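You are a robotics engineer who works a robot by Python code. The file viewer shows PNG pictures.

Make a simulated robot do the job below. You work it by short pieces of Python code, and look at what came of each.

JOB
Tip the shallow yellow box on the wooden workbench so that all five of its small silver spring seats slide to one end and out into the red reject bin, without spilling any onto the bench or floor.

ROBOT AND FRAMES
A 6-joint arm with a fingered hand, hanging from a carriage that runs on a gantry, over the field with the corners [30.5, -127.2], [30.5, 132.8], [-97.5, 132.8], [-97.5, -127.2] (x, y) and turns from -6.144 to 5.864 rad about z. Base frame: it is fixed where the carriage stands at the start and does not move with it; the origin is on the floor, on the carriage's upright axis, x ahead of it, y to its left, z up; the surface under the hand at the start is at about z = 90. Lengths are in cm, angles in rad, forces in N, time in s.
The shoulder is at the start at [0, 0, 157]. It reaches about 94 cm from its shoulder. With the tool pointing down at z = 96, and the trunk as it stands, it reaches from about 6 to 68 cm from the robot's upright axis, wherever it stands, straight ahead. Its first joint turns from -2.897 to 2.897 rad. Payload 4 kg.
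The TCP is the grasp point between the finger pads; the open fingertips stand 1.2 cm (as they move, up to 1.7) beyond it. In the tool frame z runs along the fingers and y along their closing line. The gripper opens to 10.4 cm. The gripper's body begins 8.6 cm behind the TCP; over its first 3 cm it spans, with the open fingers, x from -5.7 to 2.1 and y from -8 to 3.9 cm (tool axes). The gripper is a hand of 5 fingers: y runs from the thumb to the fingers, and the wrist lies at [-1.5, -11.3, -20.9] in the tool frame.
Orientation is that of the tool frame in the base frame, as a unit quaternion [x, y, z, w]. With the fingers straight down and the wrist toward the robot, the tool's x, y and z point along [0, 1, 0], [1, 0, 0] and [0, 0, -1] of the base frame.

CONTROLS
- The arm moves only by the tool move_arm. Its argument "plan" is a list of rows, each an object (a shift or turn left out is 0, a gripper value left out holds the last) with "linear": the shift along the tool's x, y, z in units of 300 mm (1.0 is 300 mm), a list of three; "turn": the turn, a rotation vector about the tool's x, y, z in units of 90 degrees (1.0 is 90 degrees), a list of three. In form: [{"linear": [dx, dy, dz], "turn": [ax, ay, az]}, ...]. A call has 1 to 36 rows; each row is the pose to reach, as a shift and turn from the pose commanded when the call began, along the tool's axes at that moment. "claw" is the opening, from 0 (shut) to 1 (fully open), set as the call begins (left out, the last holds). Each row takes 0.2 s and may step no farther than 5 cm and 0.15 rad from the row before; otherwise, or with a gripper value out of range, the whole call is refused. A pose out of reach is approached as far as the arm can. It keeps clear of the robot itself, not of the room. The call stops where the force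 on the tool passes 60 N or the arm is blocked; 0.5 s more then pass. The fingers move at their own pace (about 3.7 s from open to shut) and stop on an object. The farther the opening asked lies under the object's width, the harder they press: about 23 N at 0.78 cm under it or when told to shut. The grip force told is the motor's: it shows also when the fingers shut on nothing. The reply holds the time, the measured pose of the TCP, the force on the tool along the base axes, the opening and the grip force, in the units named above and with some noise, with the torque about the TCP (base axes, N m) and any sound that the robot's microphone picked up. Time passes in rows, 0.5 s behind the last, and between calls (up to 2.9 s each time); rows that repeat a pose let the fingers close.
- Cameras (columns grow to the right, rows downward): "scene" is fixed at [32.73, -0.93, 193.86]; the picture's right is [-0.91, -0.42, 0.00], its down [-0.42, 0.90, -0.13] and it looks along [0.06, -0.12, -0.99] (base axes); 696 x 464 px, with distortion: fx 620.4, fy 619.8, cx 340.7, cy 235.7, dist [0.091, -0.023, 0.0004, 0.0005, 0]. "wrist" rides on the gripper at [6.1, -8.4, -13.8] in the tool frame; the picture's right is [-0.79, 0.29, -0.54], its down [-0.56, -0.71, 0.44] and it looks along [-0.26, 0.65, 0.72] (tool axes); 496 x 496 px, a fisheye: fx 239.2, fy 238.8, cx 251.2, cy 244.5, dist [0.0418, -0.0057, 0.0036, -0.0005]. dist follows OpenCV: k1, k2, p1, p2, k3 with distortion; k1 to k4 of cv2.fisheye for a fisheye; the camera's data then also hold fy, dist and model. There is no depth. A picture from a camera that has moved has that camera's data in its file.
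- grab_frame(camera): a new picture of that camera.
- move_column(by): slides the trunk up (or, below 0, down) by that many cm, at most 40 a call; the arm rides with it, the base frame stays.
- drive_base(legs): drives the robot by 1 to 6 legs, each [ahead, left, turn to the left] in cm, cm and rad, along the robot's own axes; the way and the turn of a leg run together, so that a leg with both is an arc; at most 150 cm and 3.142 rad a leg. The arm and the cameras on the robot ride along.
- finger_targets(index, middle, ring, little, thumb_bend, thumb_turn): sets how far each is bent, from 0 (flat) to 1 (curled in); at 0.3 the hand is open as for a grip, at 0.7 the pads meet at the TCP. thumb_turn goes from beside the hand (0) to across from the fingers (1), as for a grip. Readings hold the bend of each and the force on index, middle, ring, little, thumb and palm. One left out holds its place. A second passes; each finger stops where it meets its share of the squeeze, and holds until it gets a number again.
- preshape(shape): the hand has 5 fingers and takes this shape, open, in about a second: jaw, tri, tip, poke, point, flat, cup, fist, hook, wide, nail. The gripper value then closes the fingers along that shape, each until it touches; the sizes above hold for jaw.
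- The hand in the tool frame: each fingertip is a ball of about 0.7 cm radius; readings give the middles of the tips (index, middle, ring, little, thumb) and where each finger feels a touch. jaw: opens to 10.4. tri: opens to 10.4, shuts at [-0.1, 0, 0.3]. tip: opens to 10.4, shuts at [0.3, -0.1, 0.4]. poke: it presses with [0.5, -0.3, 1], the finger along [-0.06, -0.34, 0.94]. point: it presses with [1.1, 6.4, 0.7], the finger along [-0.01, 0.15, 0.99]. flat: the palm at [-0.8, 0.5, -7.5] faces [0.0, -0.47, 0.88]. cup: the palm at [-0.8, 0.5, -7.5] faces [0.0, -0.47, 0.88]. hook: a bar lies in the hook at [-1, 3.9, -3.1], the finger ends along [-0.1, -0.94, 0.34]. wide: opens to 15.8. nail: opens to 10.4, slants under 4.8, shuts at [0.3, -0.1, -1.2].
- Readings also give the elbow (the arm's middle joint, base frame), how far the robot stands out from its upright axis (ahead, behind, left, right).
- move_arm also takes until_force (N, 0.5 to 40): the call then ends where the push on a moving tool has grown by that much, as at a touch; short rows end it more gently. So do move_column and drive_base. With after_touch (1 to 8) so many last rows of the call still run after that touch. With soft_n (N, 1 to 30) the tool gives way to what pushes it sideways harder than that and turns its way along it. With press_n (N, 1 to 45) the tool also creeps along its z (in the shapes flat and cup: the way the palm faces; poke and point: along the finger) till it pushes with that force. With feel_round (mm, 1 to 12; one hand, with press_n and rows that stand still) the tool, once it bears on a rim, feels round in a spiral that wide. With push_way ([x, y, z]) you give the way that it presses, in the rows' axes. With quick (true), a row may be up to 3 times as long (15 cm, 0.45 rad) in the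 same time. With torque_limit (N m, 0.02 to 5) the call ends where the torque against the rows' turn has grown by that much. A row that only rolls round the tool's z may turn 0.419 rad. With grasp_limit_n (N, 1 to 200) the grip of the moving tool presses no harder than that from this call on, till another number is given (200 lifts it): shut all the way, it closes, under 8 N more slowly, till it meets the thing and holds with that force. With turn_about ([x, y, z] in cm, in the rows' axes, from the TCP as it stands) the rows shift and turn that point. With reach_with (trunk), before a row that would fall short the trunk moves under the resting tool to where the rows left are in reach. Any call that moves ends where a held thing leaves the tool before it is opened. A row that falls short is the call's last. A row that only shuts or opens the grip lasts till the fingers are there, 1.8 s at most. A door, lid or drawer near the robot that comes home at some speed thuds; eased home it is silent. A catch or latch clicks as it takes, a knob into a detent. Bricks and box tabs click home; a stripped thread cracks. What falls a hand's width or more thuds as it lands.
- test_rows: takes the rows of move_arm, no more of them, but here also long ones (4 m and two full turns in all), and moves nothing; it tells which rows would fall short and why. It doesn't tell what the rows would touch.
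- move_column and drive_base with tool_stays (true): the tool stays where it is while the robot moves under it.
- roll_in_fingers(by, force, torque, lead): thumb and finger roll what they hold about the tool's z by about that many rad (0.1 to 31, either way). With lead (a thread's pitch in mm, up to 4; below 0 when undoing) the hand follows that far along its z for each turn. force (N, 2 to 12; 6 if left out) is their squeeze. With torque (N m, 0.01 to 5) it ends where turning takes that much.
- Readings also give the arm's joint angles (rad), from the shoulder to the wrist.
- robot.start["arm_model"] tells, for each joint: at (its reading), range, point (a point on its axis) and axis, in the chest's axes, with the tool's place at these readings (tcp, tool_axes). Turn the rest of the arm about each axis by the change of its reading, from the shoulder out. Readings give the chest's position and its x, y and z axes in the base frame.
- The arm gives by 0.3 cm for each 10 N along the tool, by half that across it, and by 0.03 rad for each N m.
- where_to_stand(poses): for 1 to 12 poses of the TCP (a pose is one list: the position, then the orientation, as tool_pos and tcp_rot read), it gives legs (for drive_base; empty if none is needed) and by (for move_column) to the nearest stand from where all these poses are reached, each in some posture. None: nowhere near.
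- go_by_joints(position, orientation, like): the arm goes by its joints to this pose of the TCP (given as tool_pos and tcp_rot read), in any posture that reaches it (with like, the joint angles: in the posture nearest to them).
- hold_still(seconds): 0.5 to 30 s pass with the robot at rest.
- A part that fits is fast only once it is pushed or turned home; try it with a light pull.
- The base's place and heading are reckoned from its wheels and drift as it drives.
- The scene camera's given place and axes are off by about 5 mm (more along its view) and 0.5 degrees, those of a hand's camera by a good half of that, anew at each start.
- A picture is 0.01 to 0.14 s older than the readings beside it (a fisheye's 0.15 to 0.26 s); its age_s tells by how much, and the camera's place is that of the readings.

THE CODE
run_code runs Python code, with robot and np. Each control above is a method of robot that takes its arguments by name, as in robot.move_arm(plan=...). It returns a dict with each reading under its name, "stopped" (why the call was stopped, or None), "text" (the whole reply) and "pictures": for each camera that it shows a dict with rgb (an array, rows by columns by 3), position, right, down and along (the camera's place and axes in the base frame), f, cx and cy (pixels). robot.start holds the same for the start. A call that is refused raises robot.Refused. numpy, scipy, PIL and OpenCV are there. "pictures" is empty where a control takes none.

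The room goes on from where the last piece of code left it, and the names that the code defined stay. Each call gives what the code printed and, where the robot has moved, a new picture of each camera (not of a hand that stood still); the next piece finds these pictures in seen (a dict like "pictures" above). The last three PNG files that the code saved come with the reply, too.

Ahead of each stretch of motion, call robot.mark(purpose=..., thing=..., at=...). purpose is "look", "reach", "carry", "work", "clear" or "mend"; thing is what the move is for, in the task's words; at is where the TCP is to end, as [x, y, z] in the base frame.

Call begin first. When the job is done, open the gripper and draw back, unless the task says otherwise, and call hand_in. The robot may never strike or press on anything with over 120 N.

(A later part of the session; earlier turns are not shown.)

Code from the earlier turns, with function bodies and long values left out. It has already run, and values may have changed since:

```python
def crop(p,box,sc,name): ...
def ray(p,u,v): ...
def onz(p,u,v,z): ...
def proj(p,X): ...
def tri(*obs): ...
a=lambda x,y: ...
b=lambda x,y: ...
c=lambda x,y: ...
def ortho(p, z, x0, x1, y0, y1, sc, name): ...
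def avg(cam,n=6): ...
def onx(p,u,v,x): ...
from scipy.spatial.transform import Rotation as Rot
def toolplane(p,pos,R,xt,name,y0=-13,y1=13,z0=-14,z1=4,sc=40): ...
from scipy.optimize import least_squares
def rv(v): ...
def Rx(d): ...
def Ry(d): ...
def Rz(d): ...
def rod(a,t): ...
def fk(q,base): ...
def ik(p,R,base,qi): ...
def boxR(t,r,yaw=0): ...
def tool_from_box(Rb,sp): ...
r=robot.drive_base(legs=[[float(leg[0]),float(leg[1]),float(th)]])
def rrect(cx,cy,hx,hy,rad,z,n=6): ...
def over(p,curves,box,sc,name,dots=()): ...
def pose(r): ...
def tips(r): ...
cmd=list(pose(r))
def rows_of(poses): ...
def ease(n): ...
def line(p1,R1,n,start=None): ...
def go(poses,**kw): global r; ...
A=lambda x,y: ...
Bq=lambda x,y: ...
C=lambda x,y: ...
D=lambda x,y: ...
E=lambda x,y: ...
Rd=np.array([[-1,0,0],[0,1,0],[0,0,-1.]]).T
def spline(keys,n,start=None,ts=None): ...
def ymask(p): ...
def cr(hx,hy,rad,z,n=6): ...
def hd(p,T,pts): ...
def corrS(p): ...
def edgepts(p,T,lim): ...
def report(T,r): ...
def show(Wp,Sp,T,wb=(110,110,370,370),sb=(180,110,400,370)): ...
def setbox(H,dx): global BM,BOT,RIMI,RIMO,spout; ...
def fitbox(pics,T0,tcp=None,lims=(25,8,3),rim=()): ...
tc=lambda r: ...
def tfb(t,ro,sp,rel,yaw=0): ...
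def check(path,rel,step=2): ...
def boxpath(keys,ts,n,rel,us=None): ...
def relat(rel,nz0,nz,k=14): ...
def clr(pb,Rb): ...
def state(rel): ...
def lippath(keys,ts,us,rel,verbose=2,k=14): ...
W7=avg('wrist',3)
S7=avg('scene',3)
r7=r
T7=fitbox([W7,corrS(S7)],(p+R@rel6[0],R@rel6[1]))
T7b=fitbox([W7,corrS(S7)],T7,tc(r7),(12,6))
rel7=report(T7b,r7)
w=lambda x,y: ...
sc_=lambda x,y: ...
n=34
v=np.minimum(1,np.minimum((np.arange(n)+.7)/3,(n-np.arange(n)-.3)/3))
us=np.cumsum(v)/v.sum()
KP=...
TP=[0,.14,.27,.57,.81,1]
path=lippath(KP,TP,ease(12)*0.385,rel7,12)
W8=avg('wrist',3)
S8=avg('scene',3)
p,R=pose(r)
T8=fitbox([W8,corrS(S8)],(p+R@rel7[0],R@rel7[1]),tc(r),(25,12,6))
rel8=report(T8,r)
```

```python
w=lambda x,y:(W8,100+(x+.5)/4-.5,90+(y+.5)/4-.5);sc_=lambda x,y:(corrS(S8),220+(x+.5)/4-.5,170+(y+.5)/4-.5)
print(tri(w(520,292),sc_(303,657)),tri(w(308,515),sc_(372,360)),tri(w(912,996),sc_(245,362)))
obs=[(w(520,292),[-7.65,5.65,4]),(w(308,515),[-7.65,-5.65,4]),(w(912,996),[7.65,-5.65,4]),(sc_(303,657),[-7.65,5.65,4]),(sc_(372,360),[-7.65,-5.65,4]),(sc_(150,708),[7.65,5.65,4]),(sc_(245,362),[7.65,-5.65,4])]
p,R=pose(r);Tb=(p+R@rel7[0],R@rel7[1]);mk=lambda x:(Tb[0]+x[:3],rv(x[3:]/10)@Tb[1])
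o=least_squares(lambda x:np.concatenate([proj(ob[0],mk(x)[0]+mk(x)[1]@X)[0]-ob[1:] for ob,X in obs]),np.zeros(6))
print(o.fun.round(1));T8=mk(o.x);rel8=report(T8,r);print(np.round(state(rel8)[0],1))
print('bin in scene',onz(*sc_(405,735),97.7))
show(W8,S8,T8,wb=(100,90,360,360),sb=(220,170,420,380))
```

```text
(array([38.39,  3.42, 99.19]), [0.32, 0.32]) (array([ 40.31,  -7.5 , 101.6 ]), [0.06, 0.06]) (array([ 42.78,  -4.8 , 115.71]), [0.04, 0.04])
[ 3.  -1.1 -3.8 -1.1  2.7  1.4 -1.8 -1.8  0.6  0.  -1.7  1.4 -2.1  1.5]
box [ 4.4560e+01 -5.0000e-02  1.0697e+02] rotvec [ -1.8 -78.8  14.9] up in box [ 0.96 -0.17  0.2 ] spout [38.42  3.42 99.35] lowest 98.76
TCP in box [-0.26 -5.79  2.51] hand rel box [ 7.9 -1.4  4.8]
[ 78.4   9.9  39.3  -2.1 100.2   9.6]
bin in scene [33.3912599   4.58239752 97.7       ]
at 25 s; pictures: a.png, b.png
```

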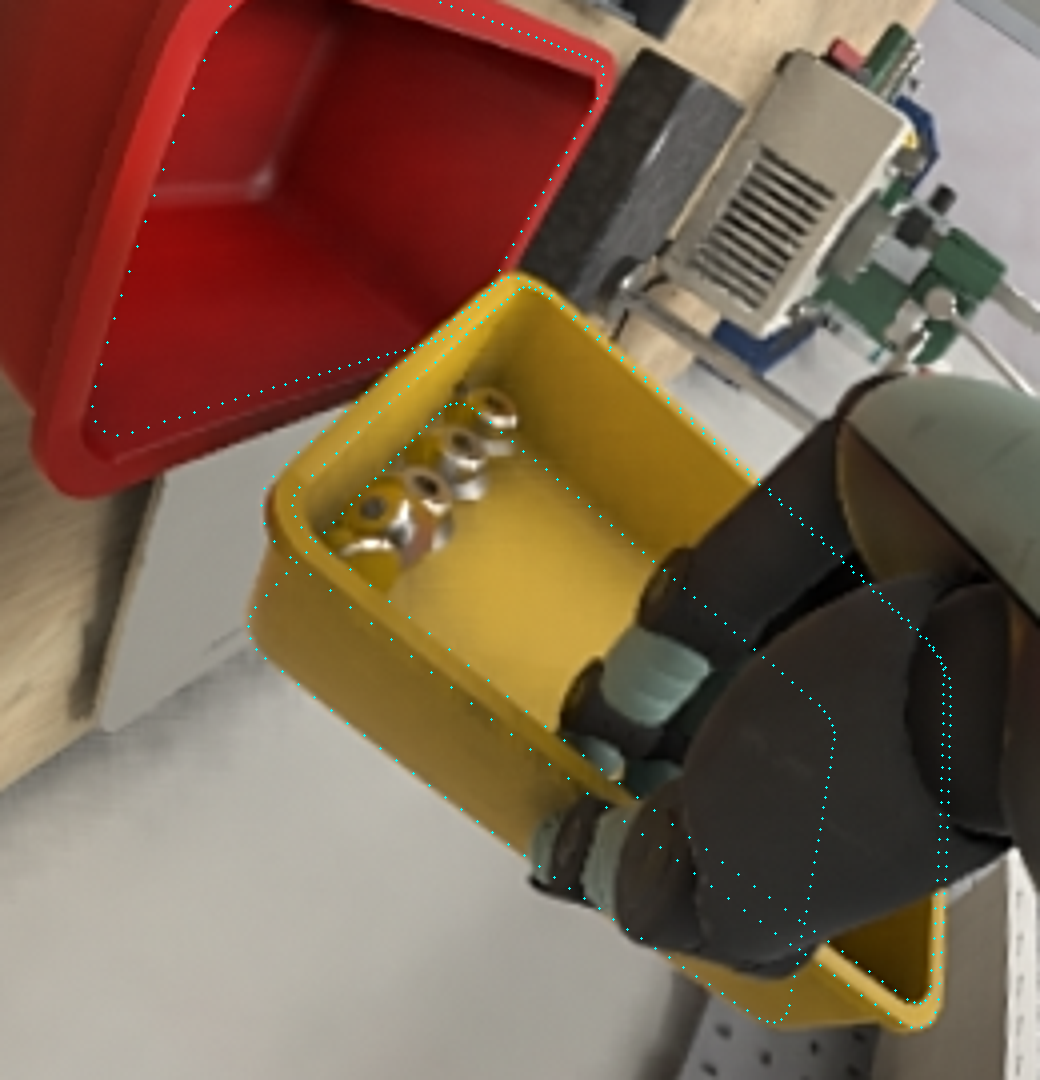

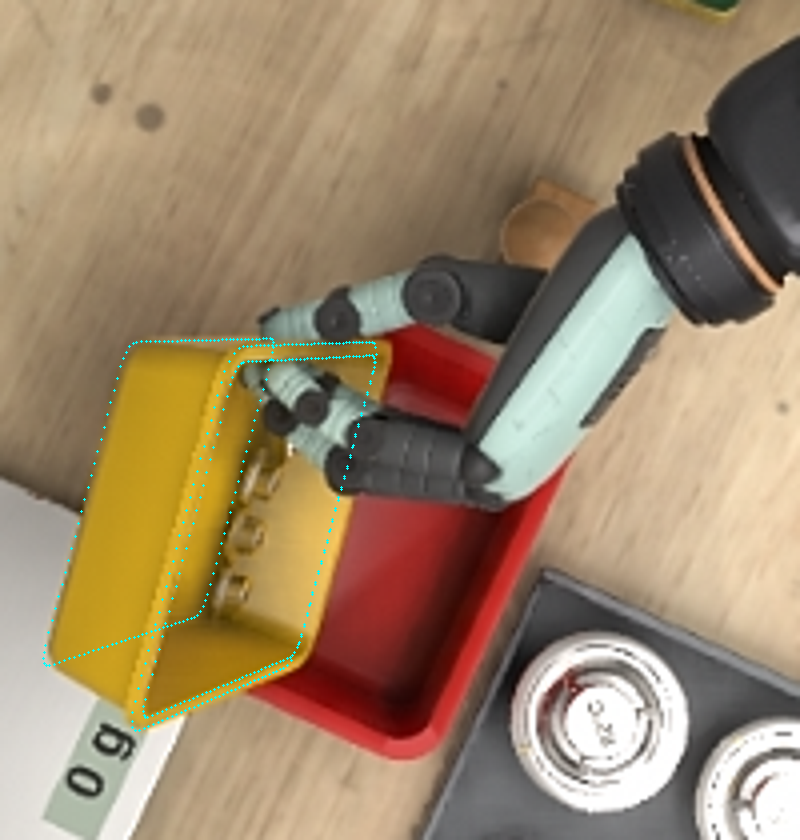

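```python
n=22;v=np.minimum(1,np.minimum((np.arange(n)+.7)/3,(n-np.arange(n)-.3)/3));us=np.cumsum(v)/v.sum()
KP=[[85,10.5,39.1,-2.6,99.8,8],[103,12,39.1,-2.7,99.45,7.5],[115,16,39.1,-2.7,99.9,8]];TP=[0,.2,.7,1]
path=lippath(KP,TP,us,rel8,3,k=12)
t=robot.test_rows(plan=rows_of(path))['text']
if t.startswith('every row'):
    robot.mark(purpose='work',thing='shallow yellow box',at=path[-1][0].round(1).tolist())
    go(path)
    W9=avg('wrist',3);S9=avg('scene',3);r9=r
    crop(W9,(100,70,360,360),4,'a.png');crop(S9,(230,190,420,390),5,'b.png')
```

```text
now [ 78.4   9.9  39.3  -2.1 100.2   9.6]
2 [ 81.2  10.2  39.2  -2.4 100.    8.7] q [-0.05  0.08  1.47  0.73 -0.26 -1.66] 0.0 J6 [ 25. -22. 116.] cam [ 31. -19. 107.] clr 1.2 rigid 1.2 [38.5  3.2 99.1] d 0.029
5 [86.5 10.6 39.1 -2.6 99.8  7.9] q [-0.11  0.1   1.4   0.81 -0.16 -1.69] 0.0 J6 [ 24. -22. 114.] cam [ 30. -19. 105.] clr 1.2 rigid 1.1 [38.7  3.  98.8] d 0.032
8 [91.9 11.  39.1 -2.7 99.6  7.7] q [-0.15  0.12  1.31  0.87 -0.05 -1.7 ] 0.0 J6 [ 23. -22. 112.] cam [ 30. -19. 104.] clr 1.2 rigid 1.1 [38.9  3.  98.7] d 0.033
11 [97.5 11.4 39.1 -2.7 99.5  7.5] q [-0.19  0.15  1.2   0.93  0.07 -1.7 ] 0.0 J6 [ 21. -22. 110.] cam [ 29. -19. 103.] clr 1.3 rigid 1.1 [39.1  3.1 98.6] d 0.034
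14 [103.2  12.   39.1  -2.7  99.5   7.5] q [-0.22  0.18  1.07  0.99  0.18 -1.69] 0.0 J6 [ 21. -22. 108.] cam [ 29. -19. 102.] clr 1.5 rigid 1.2 [39.3  3.1 98.6] d 0.035
17 [109.3  13.7  39.1  -2.7  99.6   7.7] q [-0.24  0.23  0.93  1.04  0.29 -1.69] 0.0 J6 [ 20. -22. 106.] cam [ 29. -19. 101.] clr 1.6 rigid 1.4 [39.4  3.2 98.8] d 0.038
20 [114.5  15.8  39.1  -2.7  99.9   8. ] q [-0.25  0.26  0.83  1.07  0.37 -1.71] 0.0 J6 [ 20. -22. 105.] cam [ 29. -19. 101.] clr 1.7 rigid 1.6 [39.5  3.2 99. ] d 0.023
21 [115.   16.   39.1  -2.7  99.9   8. ] q [-0.25  0.26  0.82  1.07  0.38 -1.71] 0.0 J6 [ 20. -22. 105.] cam [ 29. -19. 101.] clr 1.7 rigid 1.6 [39.5  3.2 99. ] d 0.009
every row is in reach
t: 29.9
tool_pos: [37.69, -6.63, 108.68]
tcp_rot: [-0.18, 0.51, -0.048, 0.84]
contact_force: [-0.1, 0.0, 0.0]
wrist_torque: [-0.07, 0.01, -0.01]
width: 0.0
gripper_force: 23.0
shape: jaw
bend: [0.71, 0.71, 0.71, 0.72, 0.7, 1.0]
finger forces: [12.6, 5.1, 2.4, 0.4, 20.3, 0.1]
fingertips: [[0.56, 0.44, 0.37], [-0.97, 0.42, 0.28], [-2.55, 0.31, 0.0], [-4.29, 0.01, -1.2], [0.01, -0.82, 0.29]]
touch: [[0.58, -0.02, 0.24], [-1.04, -0.09, 0.33], [-2.62, -0.19, 0.18], [-4.3, -0.4, -1.13], [0.0, -0.26, 0.21]]
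joint angles: [-0.251, 0.257, 0.0, 0.84, 1.07, 0.374, -1.717]
elbow: [19.21, -46.12, 121.48]
joints allow a turn about the tool's z of: [0.175, -0.873]
trunk travel left (down, up): [-52.0, 7.8]
robot x, y, heading: [22.73, -58.92, 1.591]
stands out: [56.4, 9.4, 14.0, 17.4]
chest position: [22.88, -59.18, 157.02]
chest axes: [[-0.0194, 0.9998, -0.0001], [-0.9998, -0.0194, 0.0], [0.0, 0.0001, 1.0]]
heard: thud
stopped None err [ 0.22 -0.14  0.1 ] [ 0.1  0.2 -0.1]
at 30 s; pictures: scene, wrist, a.png, b.png
```

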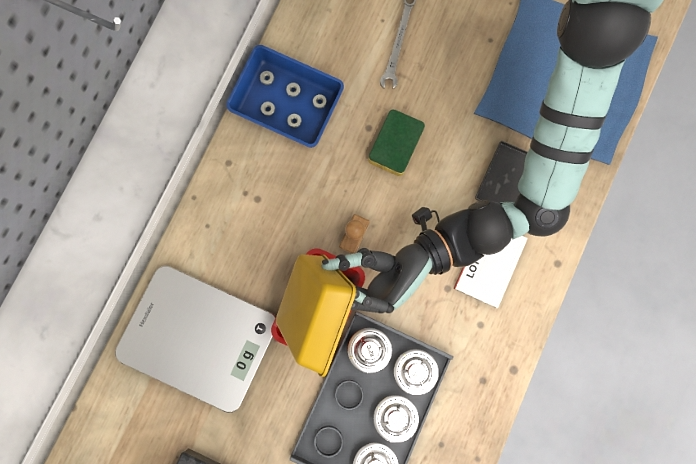

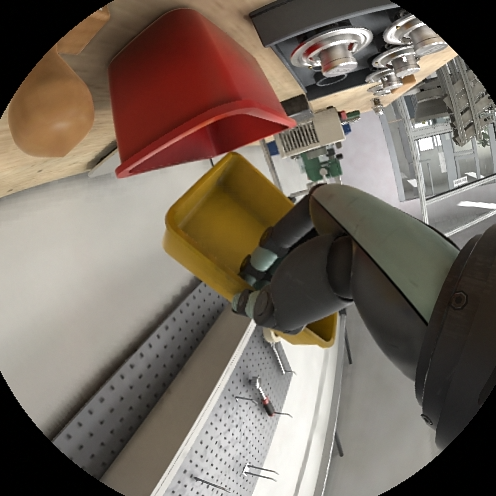

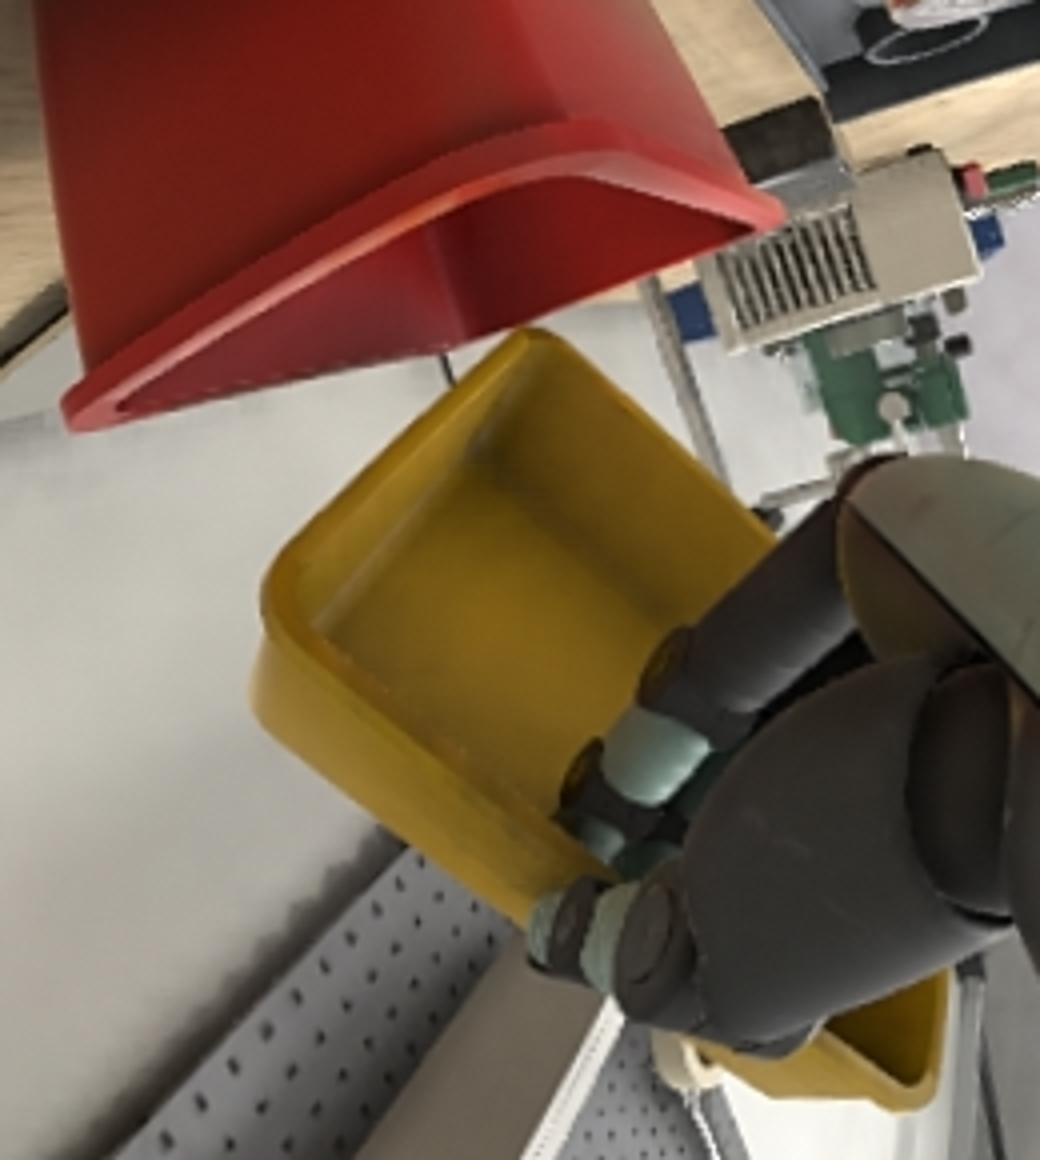

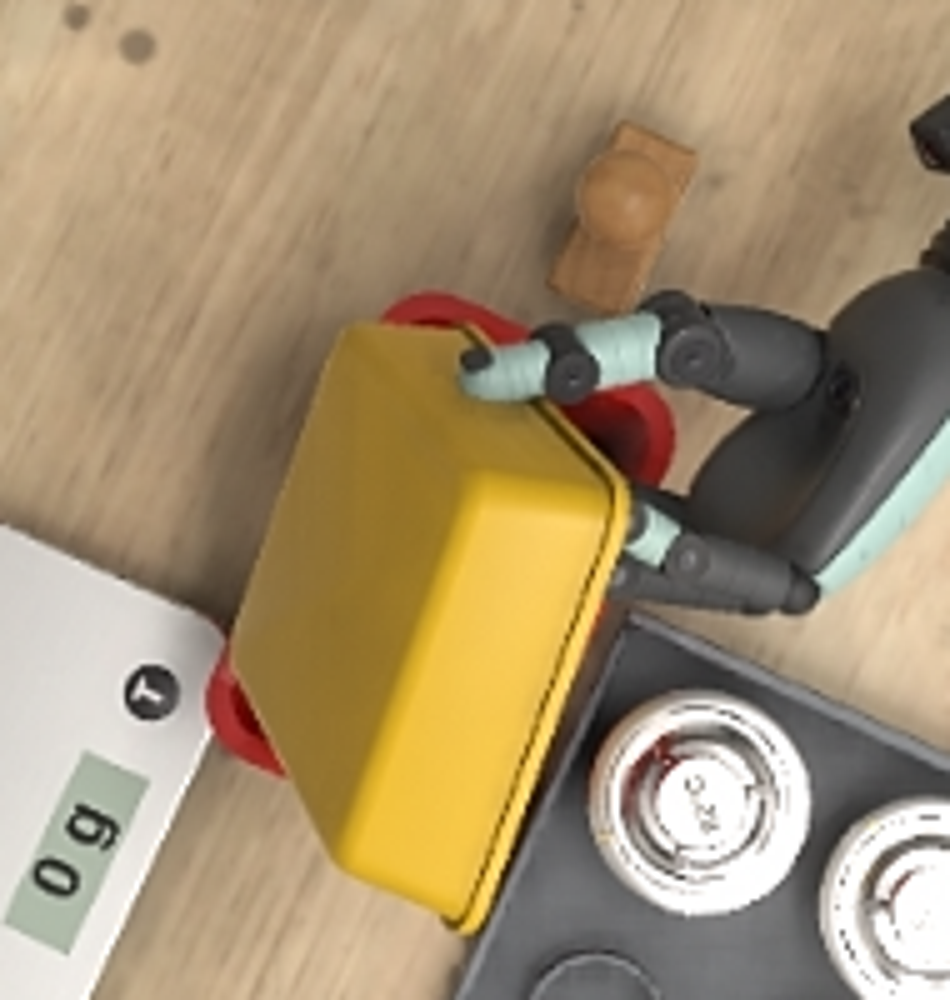

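```python
rel9=relat(rel8,.2,-.4,8)
KP=[[80,10,39.8,-2.9,101.3,7],[45,6,41.5,-5,103.3,4],[12,2,45,-11,102.5,1],[0,0,48,-14.5,97.3,0]];TP=[0,.25,.5,.78,1]
path=lippath(KP,TP,ease(26),rel9,2,k=8)
t=robot.test_rows(plan=rows_of(path))['text']
if t.startswith('every row'):
    robot.mark(purpose='carry',thing='shallow yellow box',at=[56.4,-20.3,92.4])
    go(path)
    W10=avg('wrist',3);S10=avg('scene',3);r10=r
    rl=relat(rel8,.2,1,8);p,R=pose(r);T10=fitbox([W10,corrS(S10)],(p+R@rl[0],R@rl[1]));rel10=report(T10,r)
    show(W10,S10,T10);crop(S10,(255,230,385,370),7,'c.png')
```

```text
now [115.6  15.   39.3  -2.6 100.    5.7]
1 [113.2  14.6  39.3  -2.6 100.1   5.9] q [-0.24  0.23  0.9   1.04  0.33 -1.74] 0.0 J6 [ 20. -22. 106.] cam [ 29. -19. 101.] clr 1.7 rigid 1.7 [38.6  2.9 98.7] d 0.031
3 [106.5  13.6  39.4  -2.6 100.3   6.4] q [-0.22  0.18  1.09  0.97  0.19 -1.77] 0.0 J6 [ 21. -22. 108.] cam [ 29. -19. 103.] clr 1.9 rigid 1.9 [38.5  2.9 99. ] d 0.068
5 [ 96.3  12.1  39.5  -2.7 100.6   6.8] q [-0.16  0.12  1.3   0.89 -0.01 -1.76] 0.0 J6 [ 22. -22. 112.] cam [ 30. -19. 105.] clr 2.1 rigid 2.2 [38.3  2.7 99.5] d 0.097
7 [ 83.4  10.4  39.7  -2.8 101.1   7. ] q [-0.07  0.08  1.49  0.79 -0.25 -1.71] 0.0 J6 [ 25. -22. 116.] cam [ 31. -20. 107.] clr 2.3 rigid 2.5 [ 38.2   2.5 100.4] d 0.119
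9 [ 68.5   8.6  40.2  -3.3 102.    6.5] q [ 0.07  0.06  1.65  0.63 -0.52 -1.57] 0.0 J6 [ 29. -22. 120.] cam [ 33. -20. 110.] clr 2.7 rigid 3.0 [ 38.5   2.1 101.8] d 0.137
11 [ 52.6   6.9  41.   -4.3 103.1   4.8] q [ 0.27  0.05  1.76  0.36 -0.77 -1.3 ] 0.0 J6 [ 35. -24. 124.] cam [ 35. -21. 113.] clr 3.3 rigid 3.7 [ 39.4   1.  103.5] d 0.143
13 [ 37.4   5.1  42.1  -5.9 103.3   3.3] q [ 0.54  0.05  1.78 -0.13 -0.9  -0.86] 0.0 J6 [ 41. -26. 124.] cam [ 38. -23. 114.] clr 3.3 rigid 3.9 [ 40.7  -0.6 104.4] d 0.136
15 [ 22.9   3.4  43.5  -8.5 103.    2. ] q [ 0.82  0.1   1.7  -0.68 -0.88 -0.39] 0.0 J6 [ 47. -29. 123.] cam [ 42. -26. 114.] clr 3.4 rigid 4.0 [ 42.6  -3.2 104.7] d 0.125
17 [ 12.4   2.1  44.9 -10.9 102.5   1. ] q [ 0.99  0.16  1.57 -0.98 -0.8  -0.16] 0.0 J6 [ 51. -32. 121.] cam [ 45. -28. 113.] clr 4.0 rigid 4.4 [ 44.5  -5.6 104.5] d 0.081
19 [  6.2   1.1  46.1 -12.5 101.3   0.5] q [ 1.09  0.2   1.43 -1.08 -0.73 -0.12] 0.0 J6 [ 54. -34. 119.] cam [ 47. -30. 112.] clr 4.4 rigid 4.9 [ 46.   -7.3 103.4] d 0.05
21 [  2.3   0.5  47.1 -13.6  99.3   0.2] q [ 1.14  0.24  1.28 -1.1  -0.66 -0.16] 0.0 J6 [ 56. -35. 116.] cam [ 49. -31. 109.] clr 4.7 rigid 5.2 [ 47.2  -8.4 101.5] d 0.029
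23 [  0.5   0.1  47.8 -14.3  97.9   0. ] q [ 1.17  0.26  1.17 -1.1  -0.62 -0.21] 0.0 J6 [ 57. -36. 114.] cam [ 50. -32. 108.] clr 5.2 rigid 5.6 [ 47.9  -9.1 100.1] d 0.013
25 [  0.   -0.   48.  -14.5  97.3   0. ] q [ 1.18  0.27  1.13 -1.1  -0.61 -0.23] 0.0 J6 [ 58. -36. 114.] cam [ 50. -32. 107.] clr 5.5 rigid 5.8 [48.1 -9.3 99.5] d 0.002
every row is in reach
t: 35.5
tool_pos: [55.68, -20.32, 96.22]
tcp_rot: [-0.04, 0.991, 0.127, 0.016]
contact_force: [-0.7, -0.1, -1.2]
wrist_torque: [-0.03, 0.0, -0.02]
width: 0.0
gripper_force: 22.8
shape: jaw
bend: [0.71, 0.71, 0.71, 0.72, 0.7, 1.0]
finger forces: [13.5, 4.7, 1.8, 0.4, 20.7, 0.0]
fingertips: [[0.63, 0.51, 0.34], [-0.97, 0.42, 0.28], [-2.53, 0.24, 0.03], [-4.24, 0.07, -1.26], [-0.04, -0.66, 0.31]]
touch: [[0.57, 0.1, 0.28], [-0.9, -0.12, 0.35], [-2.51, -0.33, 0.06], [-4.22, -0.37, -1.12], [-0.07, -0.3, 0.29]]
joint angles: [1.176, 0.271, 0.0, 1.143, -1.094, -0.609, -0.232]
elbow: [35.45, -53.83, 121.71]
joints allow a turn about the tool's z of: [3.665, -0.698]
trunk travel left (down, up): [-52.0, 7.8]
robot x, y, heading: [22.73, -58.92, 1.591]
stands out: [42.0, 9.4, 9.4, 39.6]
chest position: [22.87, -59.18, 157.02]
chest axes: [[-0.0194, 0.9998, 0.0], [-0.9998, -0.0194, 0.0], [0.0, 0.0, 1.0]]
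stopped None err [0.1  0.05 0.13] [ 0.2 -0.2 -0.2]
n [304, 247] rms 0.95 box [ 56.16 -14.48  93.59] rotvec [ 2.4  1.3 -2.6] up in box [-0.02  0.04  1.  ] spout [48.82 -8.61 98.  ] lowest 93.22
TCP in box [-0.26 -5.67  2.57] hand rel box [12.2 -2.7  7.4]
at 36 s; pictures: scene, wrist, a.png, b.png, c.png
```

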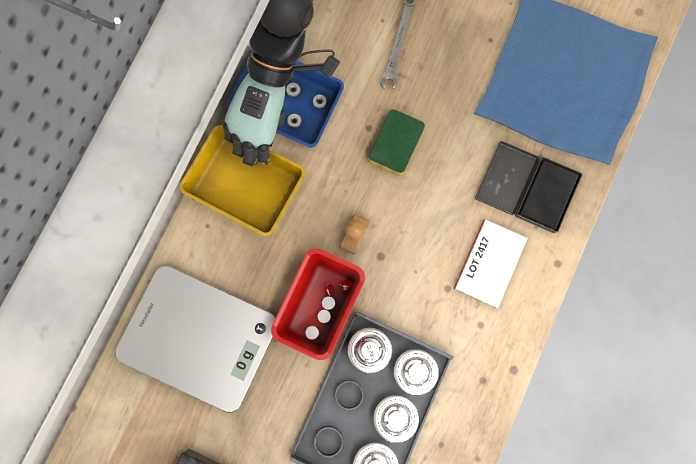

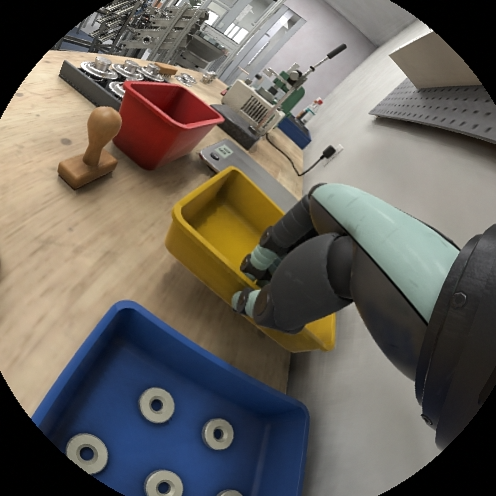

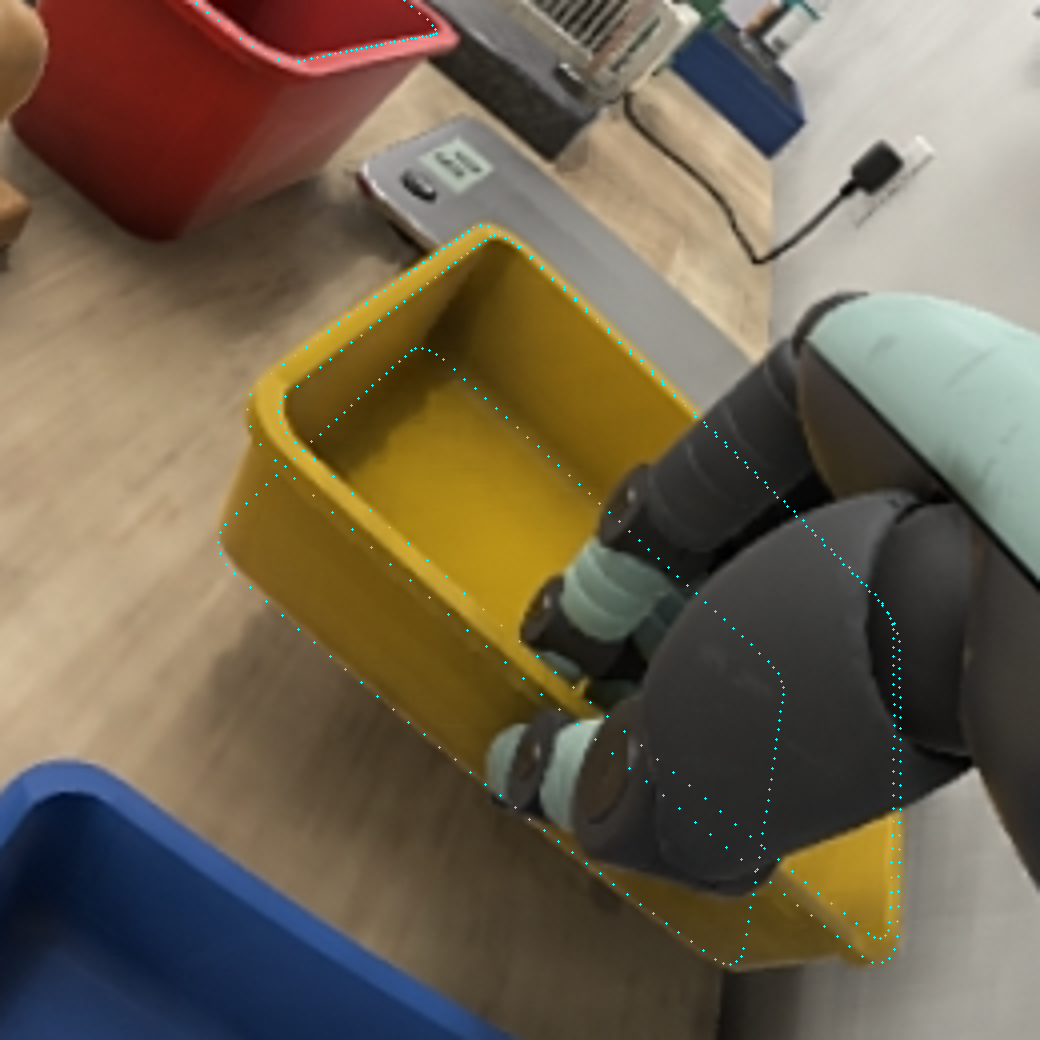

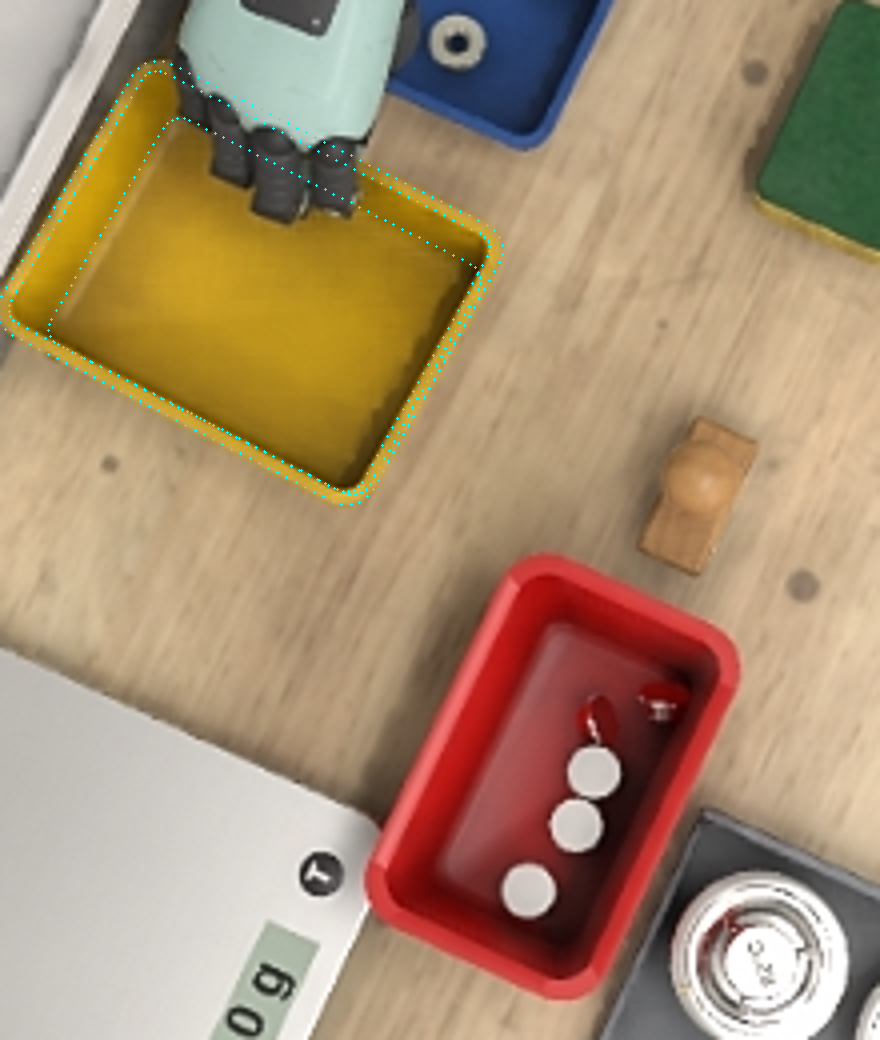

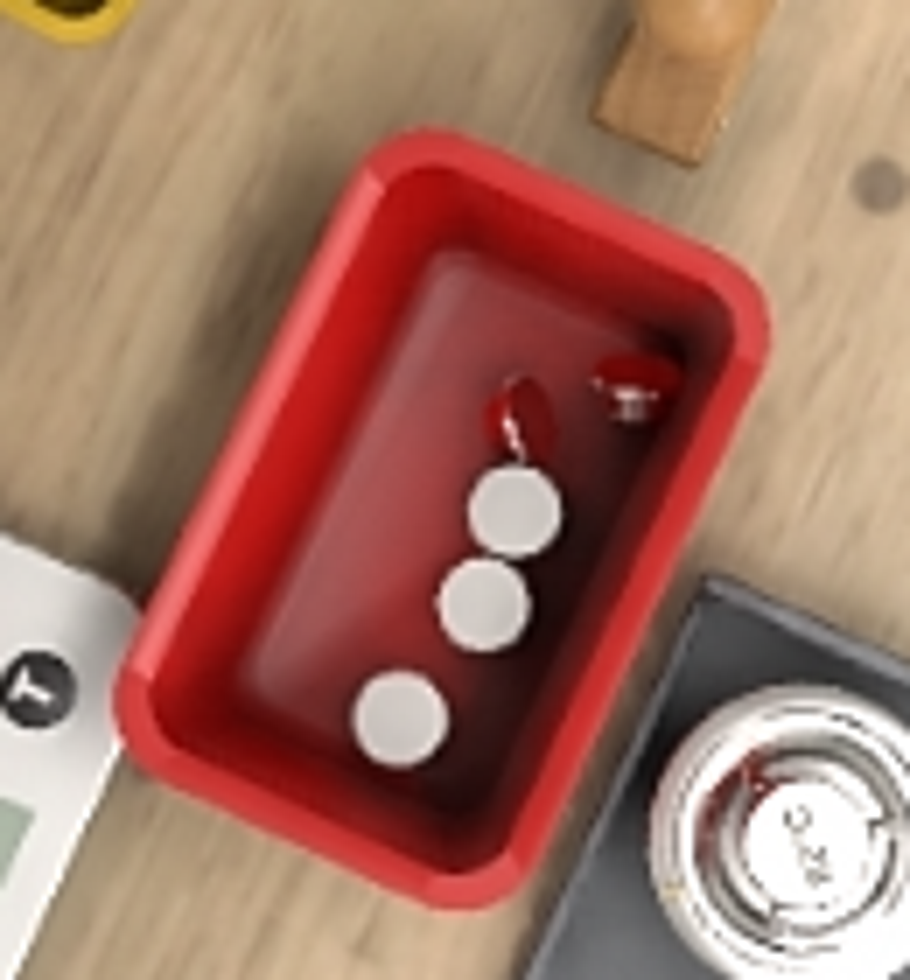

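```python
Rb=Rx(-2);R=Rb@rel10[1].T;p=np.array([56.3,-14.35,89.6])-R@rel10[0]
print(p,np.degrees(Rot.from_matrix(R@Rd.T).as_rotvec()))
robot.mark(purpose='carry',thing='shallow yellow box',at=p.round(1).tolist())
go(line(p,R,8),until_force=3);
```

```text
[ 56.02647952 -19.98503863  92.65666219] [10.20704235 -2.55295539  7.45652952]
t: 37.6
tool_pos: [56.01, -20.11, 92.73]
tcp_rot: [-0.062, 0.994, 0.09, 0.021]
contact_force: [0.9, -0.1, -0.5]
wrist_torque: [0.01, -0.03, -0.02]
width: 0.0
gripper_force: 22.8
shape: jaw
bend: [0.71, 0.71, 0.71, 0.72, 0.7, 1.0]
finger forces: [13.5, 4.8, 1.8, 0.3, 20.5, 0.0]
fingertips: [[0.63, 0.51, 0.34], [-0.97, 0.42, 0.28], [-2.53, 0.24, 0.03], [-4.24, 0.07, -1.26], [-0.04, -0.66, 0.31]]
touch: [[0.67, 0.12, 0.29], [-0.9, -0.08, 0.32], [-2.5, -0.29, 0.04], [-4.19, -0.53, -1.17], [-0.03, -0.27, 0.26]]
joint angles: [1.14, 0.326, 0.0, 0.977, -0.995, -0.621, -0.379]
elbow: [36.93, -52.38, 122.65]
joints allow a turn about the tool's z of: [2.793, -0.524]
trunk travel left (down, up): [-52.0, 7.8]
robot x, y, heading: [22.73, -58.92, 1.591]
stands out: [42.5, 9.4, 9.4, 40.7]
chest position: [22.87, -59.18, 157.02]
chest axes: [[-0.0194, 0.9998, 0.0], [-0.9998, -0.0194, 0.0001], [0.0001, 0.0, 1.0]]
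stopped None err [-0.02 -0.12  0.07] [ 0.1  0.2 -0.3]
at 38 s; pictures: scene, wrist
```

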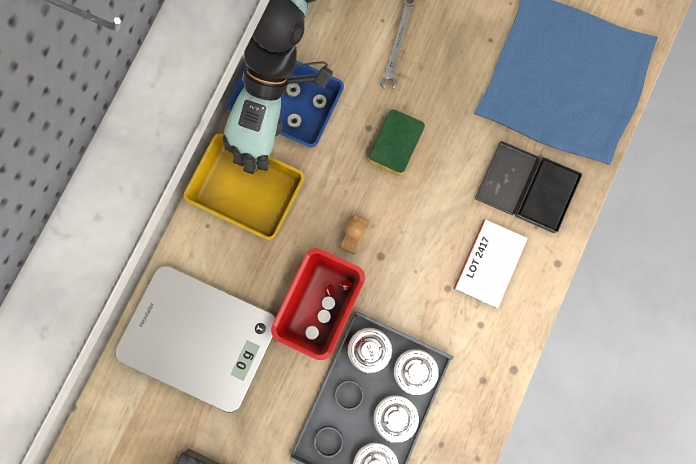

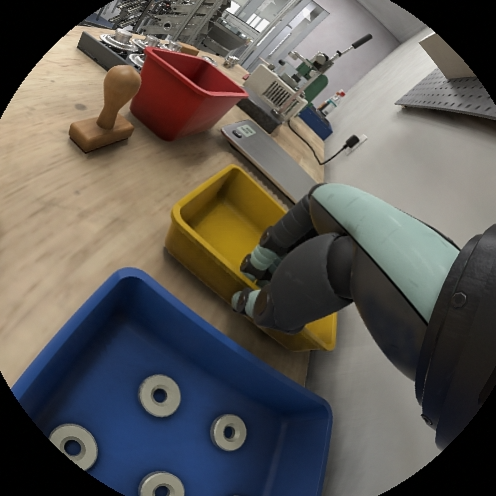

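```python
robot.mark(purpose='clear',thing='shallow yellow box',at=[44,-27,107])
p,R=cmd;pl=p+[0,-0.1,-0.15]
go([(pl,R)]*4+line(pl+[-0.6,-0.3,5.0],R,6,start=(pl,R)),claw=1.8/10.4)
if not r['stopped'] and max(r['finger forces'])<1:
    path=line([46,-24,106],Rz(-8)@Rx(12)@Rd,13)
    t=robot.test_rows(plan=rows_of(path))['text'];print(t)
    if t.startswith('every row'): go(path,claw=1)
Sf=avg('scene',4);crop(Sf,(170,30,440,380),3,'a.png')
```

```text
t: 40.0
tool_pos: [55.4, -20.44, 97.59]
tcp_rot: [-0.065, 0.993, 0.091, 0.021]
contact_force: [0.0, -0.9, -0.4]
wrist_torque: [0.01, 0.01, 0.04]
width: 1.87
gripper_force: 0.1
shape: jaw
bend: [0.63, 0.63, 0.63, 0.63, 0.63, 1.0]
finger forces: [0.0, 0.0, 0.0, 0.0, 0.0, 0.0]
fingertips: [[0.77, 1.64, 0.38], [-1.01, 1.58, 0.32], [-2.77, 1.63, 0.07], [-4.61, 1.68, -1.21], [0.0, -1.67, 0.32]]
joint angles: [1.155, 0.29, 0.0, 1.206, -1.148, -0.717, -0.169]
elbow: [36.01, -53.15, 121.85]
joints allow a turn about the tool's z of: [2.269, -0.873]
trunk travel left (down, up): [-52.0, 7.8]
robot x, y, heading: [22.73, -58.92, 1.591]
stands out: [43.2, 9.4, 9.4, 39.5]
chest position: [22.88, -59.18, 157.02]
chest axes: [[-0.0194, 0.9998, 0.0], [-0.9998, -0.0194, 0.0], [0.0, 0.0, 1.0]]
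stopped None err [-0.03 -0.05  0.08] [0.2 0.2 0. ]
every row is in reach
fingertips at the last pose, as now bent (base frame): [[45.5, -22.3, 106.1], [47.2, -22.5, 106.0], [48.9, -22.8, 106.4], [50.8, -23.3, 107.6], [45.8, -25.6, 105.4]]
t: 43.0
tool_pos: [45.91, -23.95, 106.01]
tcp_rot: [0.068, 0.992, 0.103, 0.009]
contact_force: [-0.2, -0.4, -0.8]
wrist_torque: [0.03, -0.02, 0.01]
width: 9.67
gripper_force: 0.1
shape: jaw
bend: [0.31, 0.3, 0.3, 0.31, 0.34, 0.98]
finger forces: [0.0, 0.1, 0.0, 0.0, 0.1, 0.1]
fingertips: [[1.02, 5.84, 0.31], [-0.95, 5.89, 0.41], [-3.12, 5.84, 0.03], [-5.45, 5.48, -1.74], [0.04, -5.9, 0.11]]
joint angles: [1.121, -0.045, 0.0, 1.934, -1.251, -0.862, 0.401]
elbow: [24.55, -58.18, 119.28]
joints allow a turn about the tool's z of: [0.349, -0.175]
trunk travel left (down, up): [-52.0, 7.8]
robot x, y, heading: [22.73, -58.92, 1.591]
stands out: [41.7, 9.5, 9.5, 30.8]
chest position: [22.88, -59.18, 157.02]
chest axes: [[-0.0194, 0.9998, 0.0], [-0.9998, -0.0194, 0.0], [0.0, 0.0, 1.0]]
stopped None err [-0.09  0.05  0.01] [-0.2 -0.2  0.1]
at 44 s; pictures: scene, wrist, a.png
```

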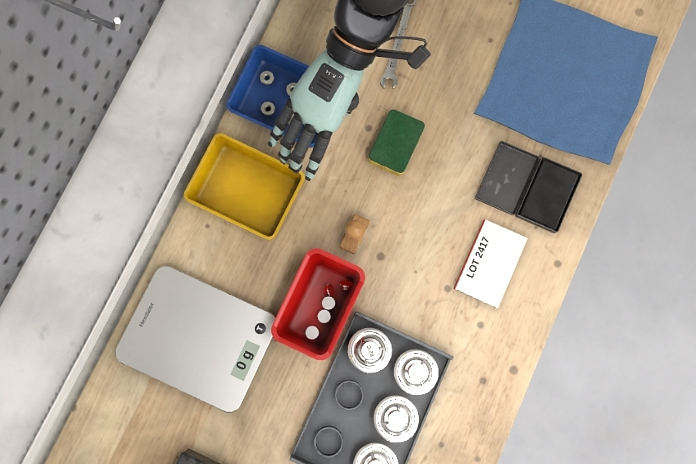

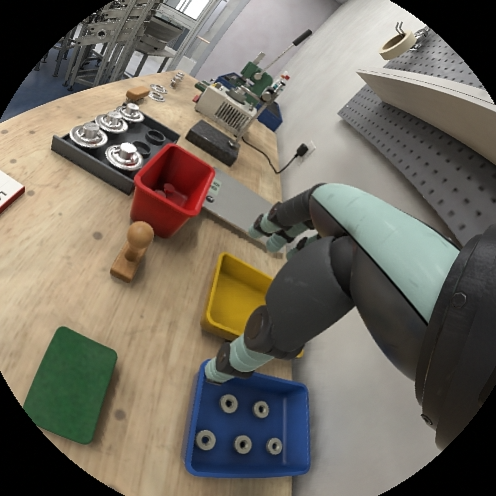

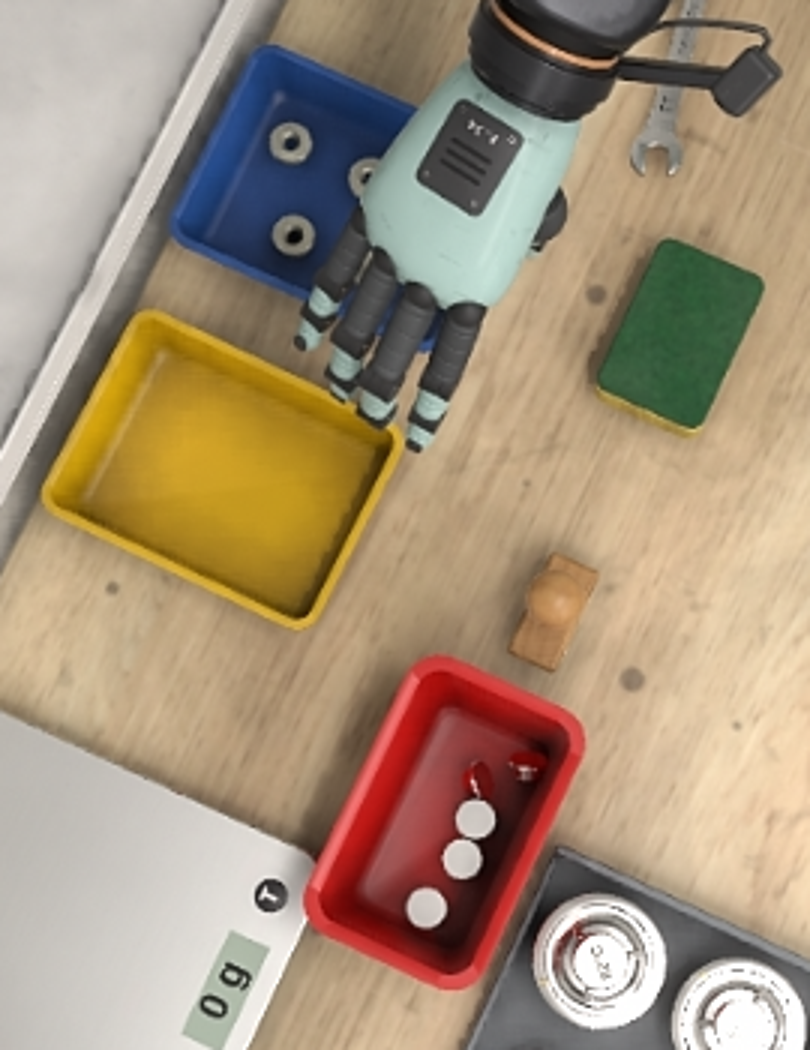

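Request:
hand_in()

```text
Handed in.
```

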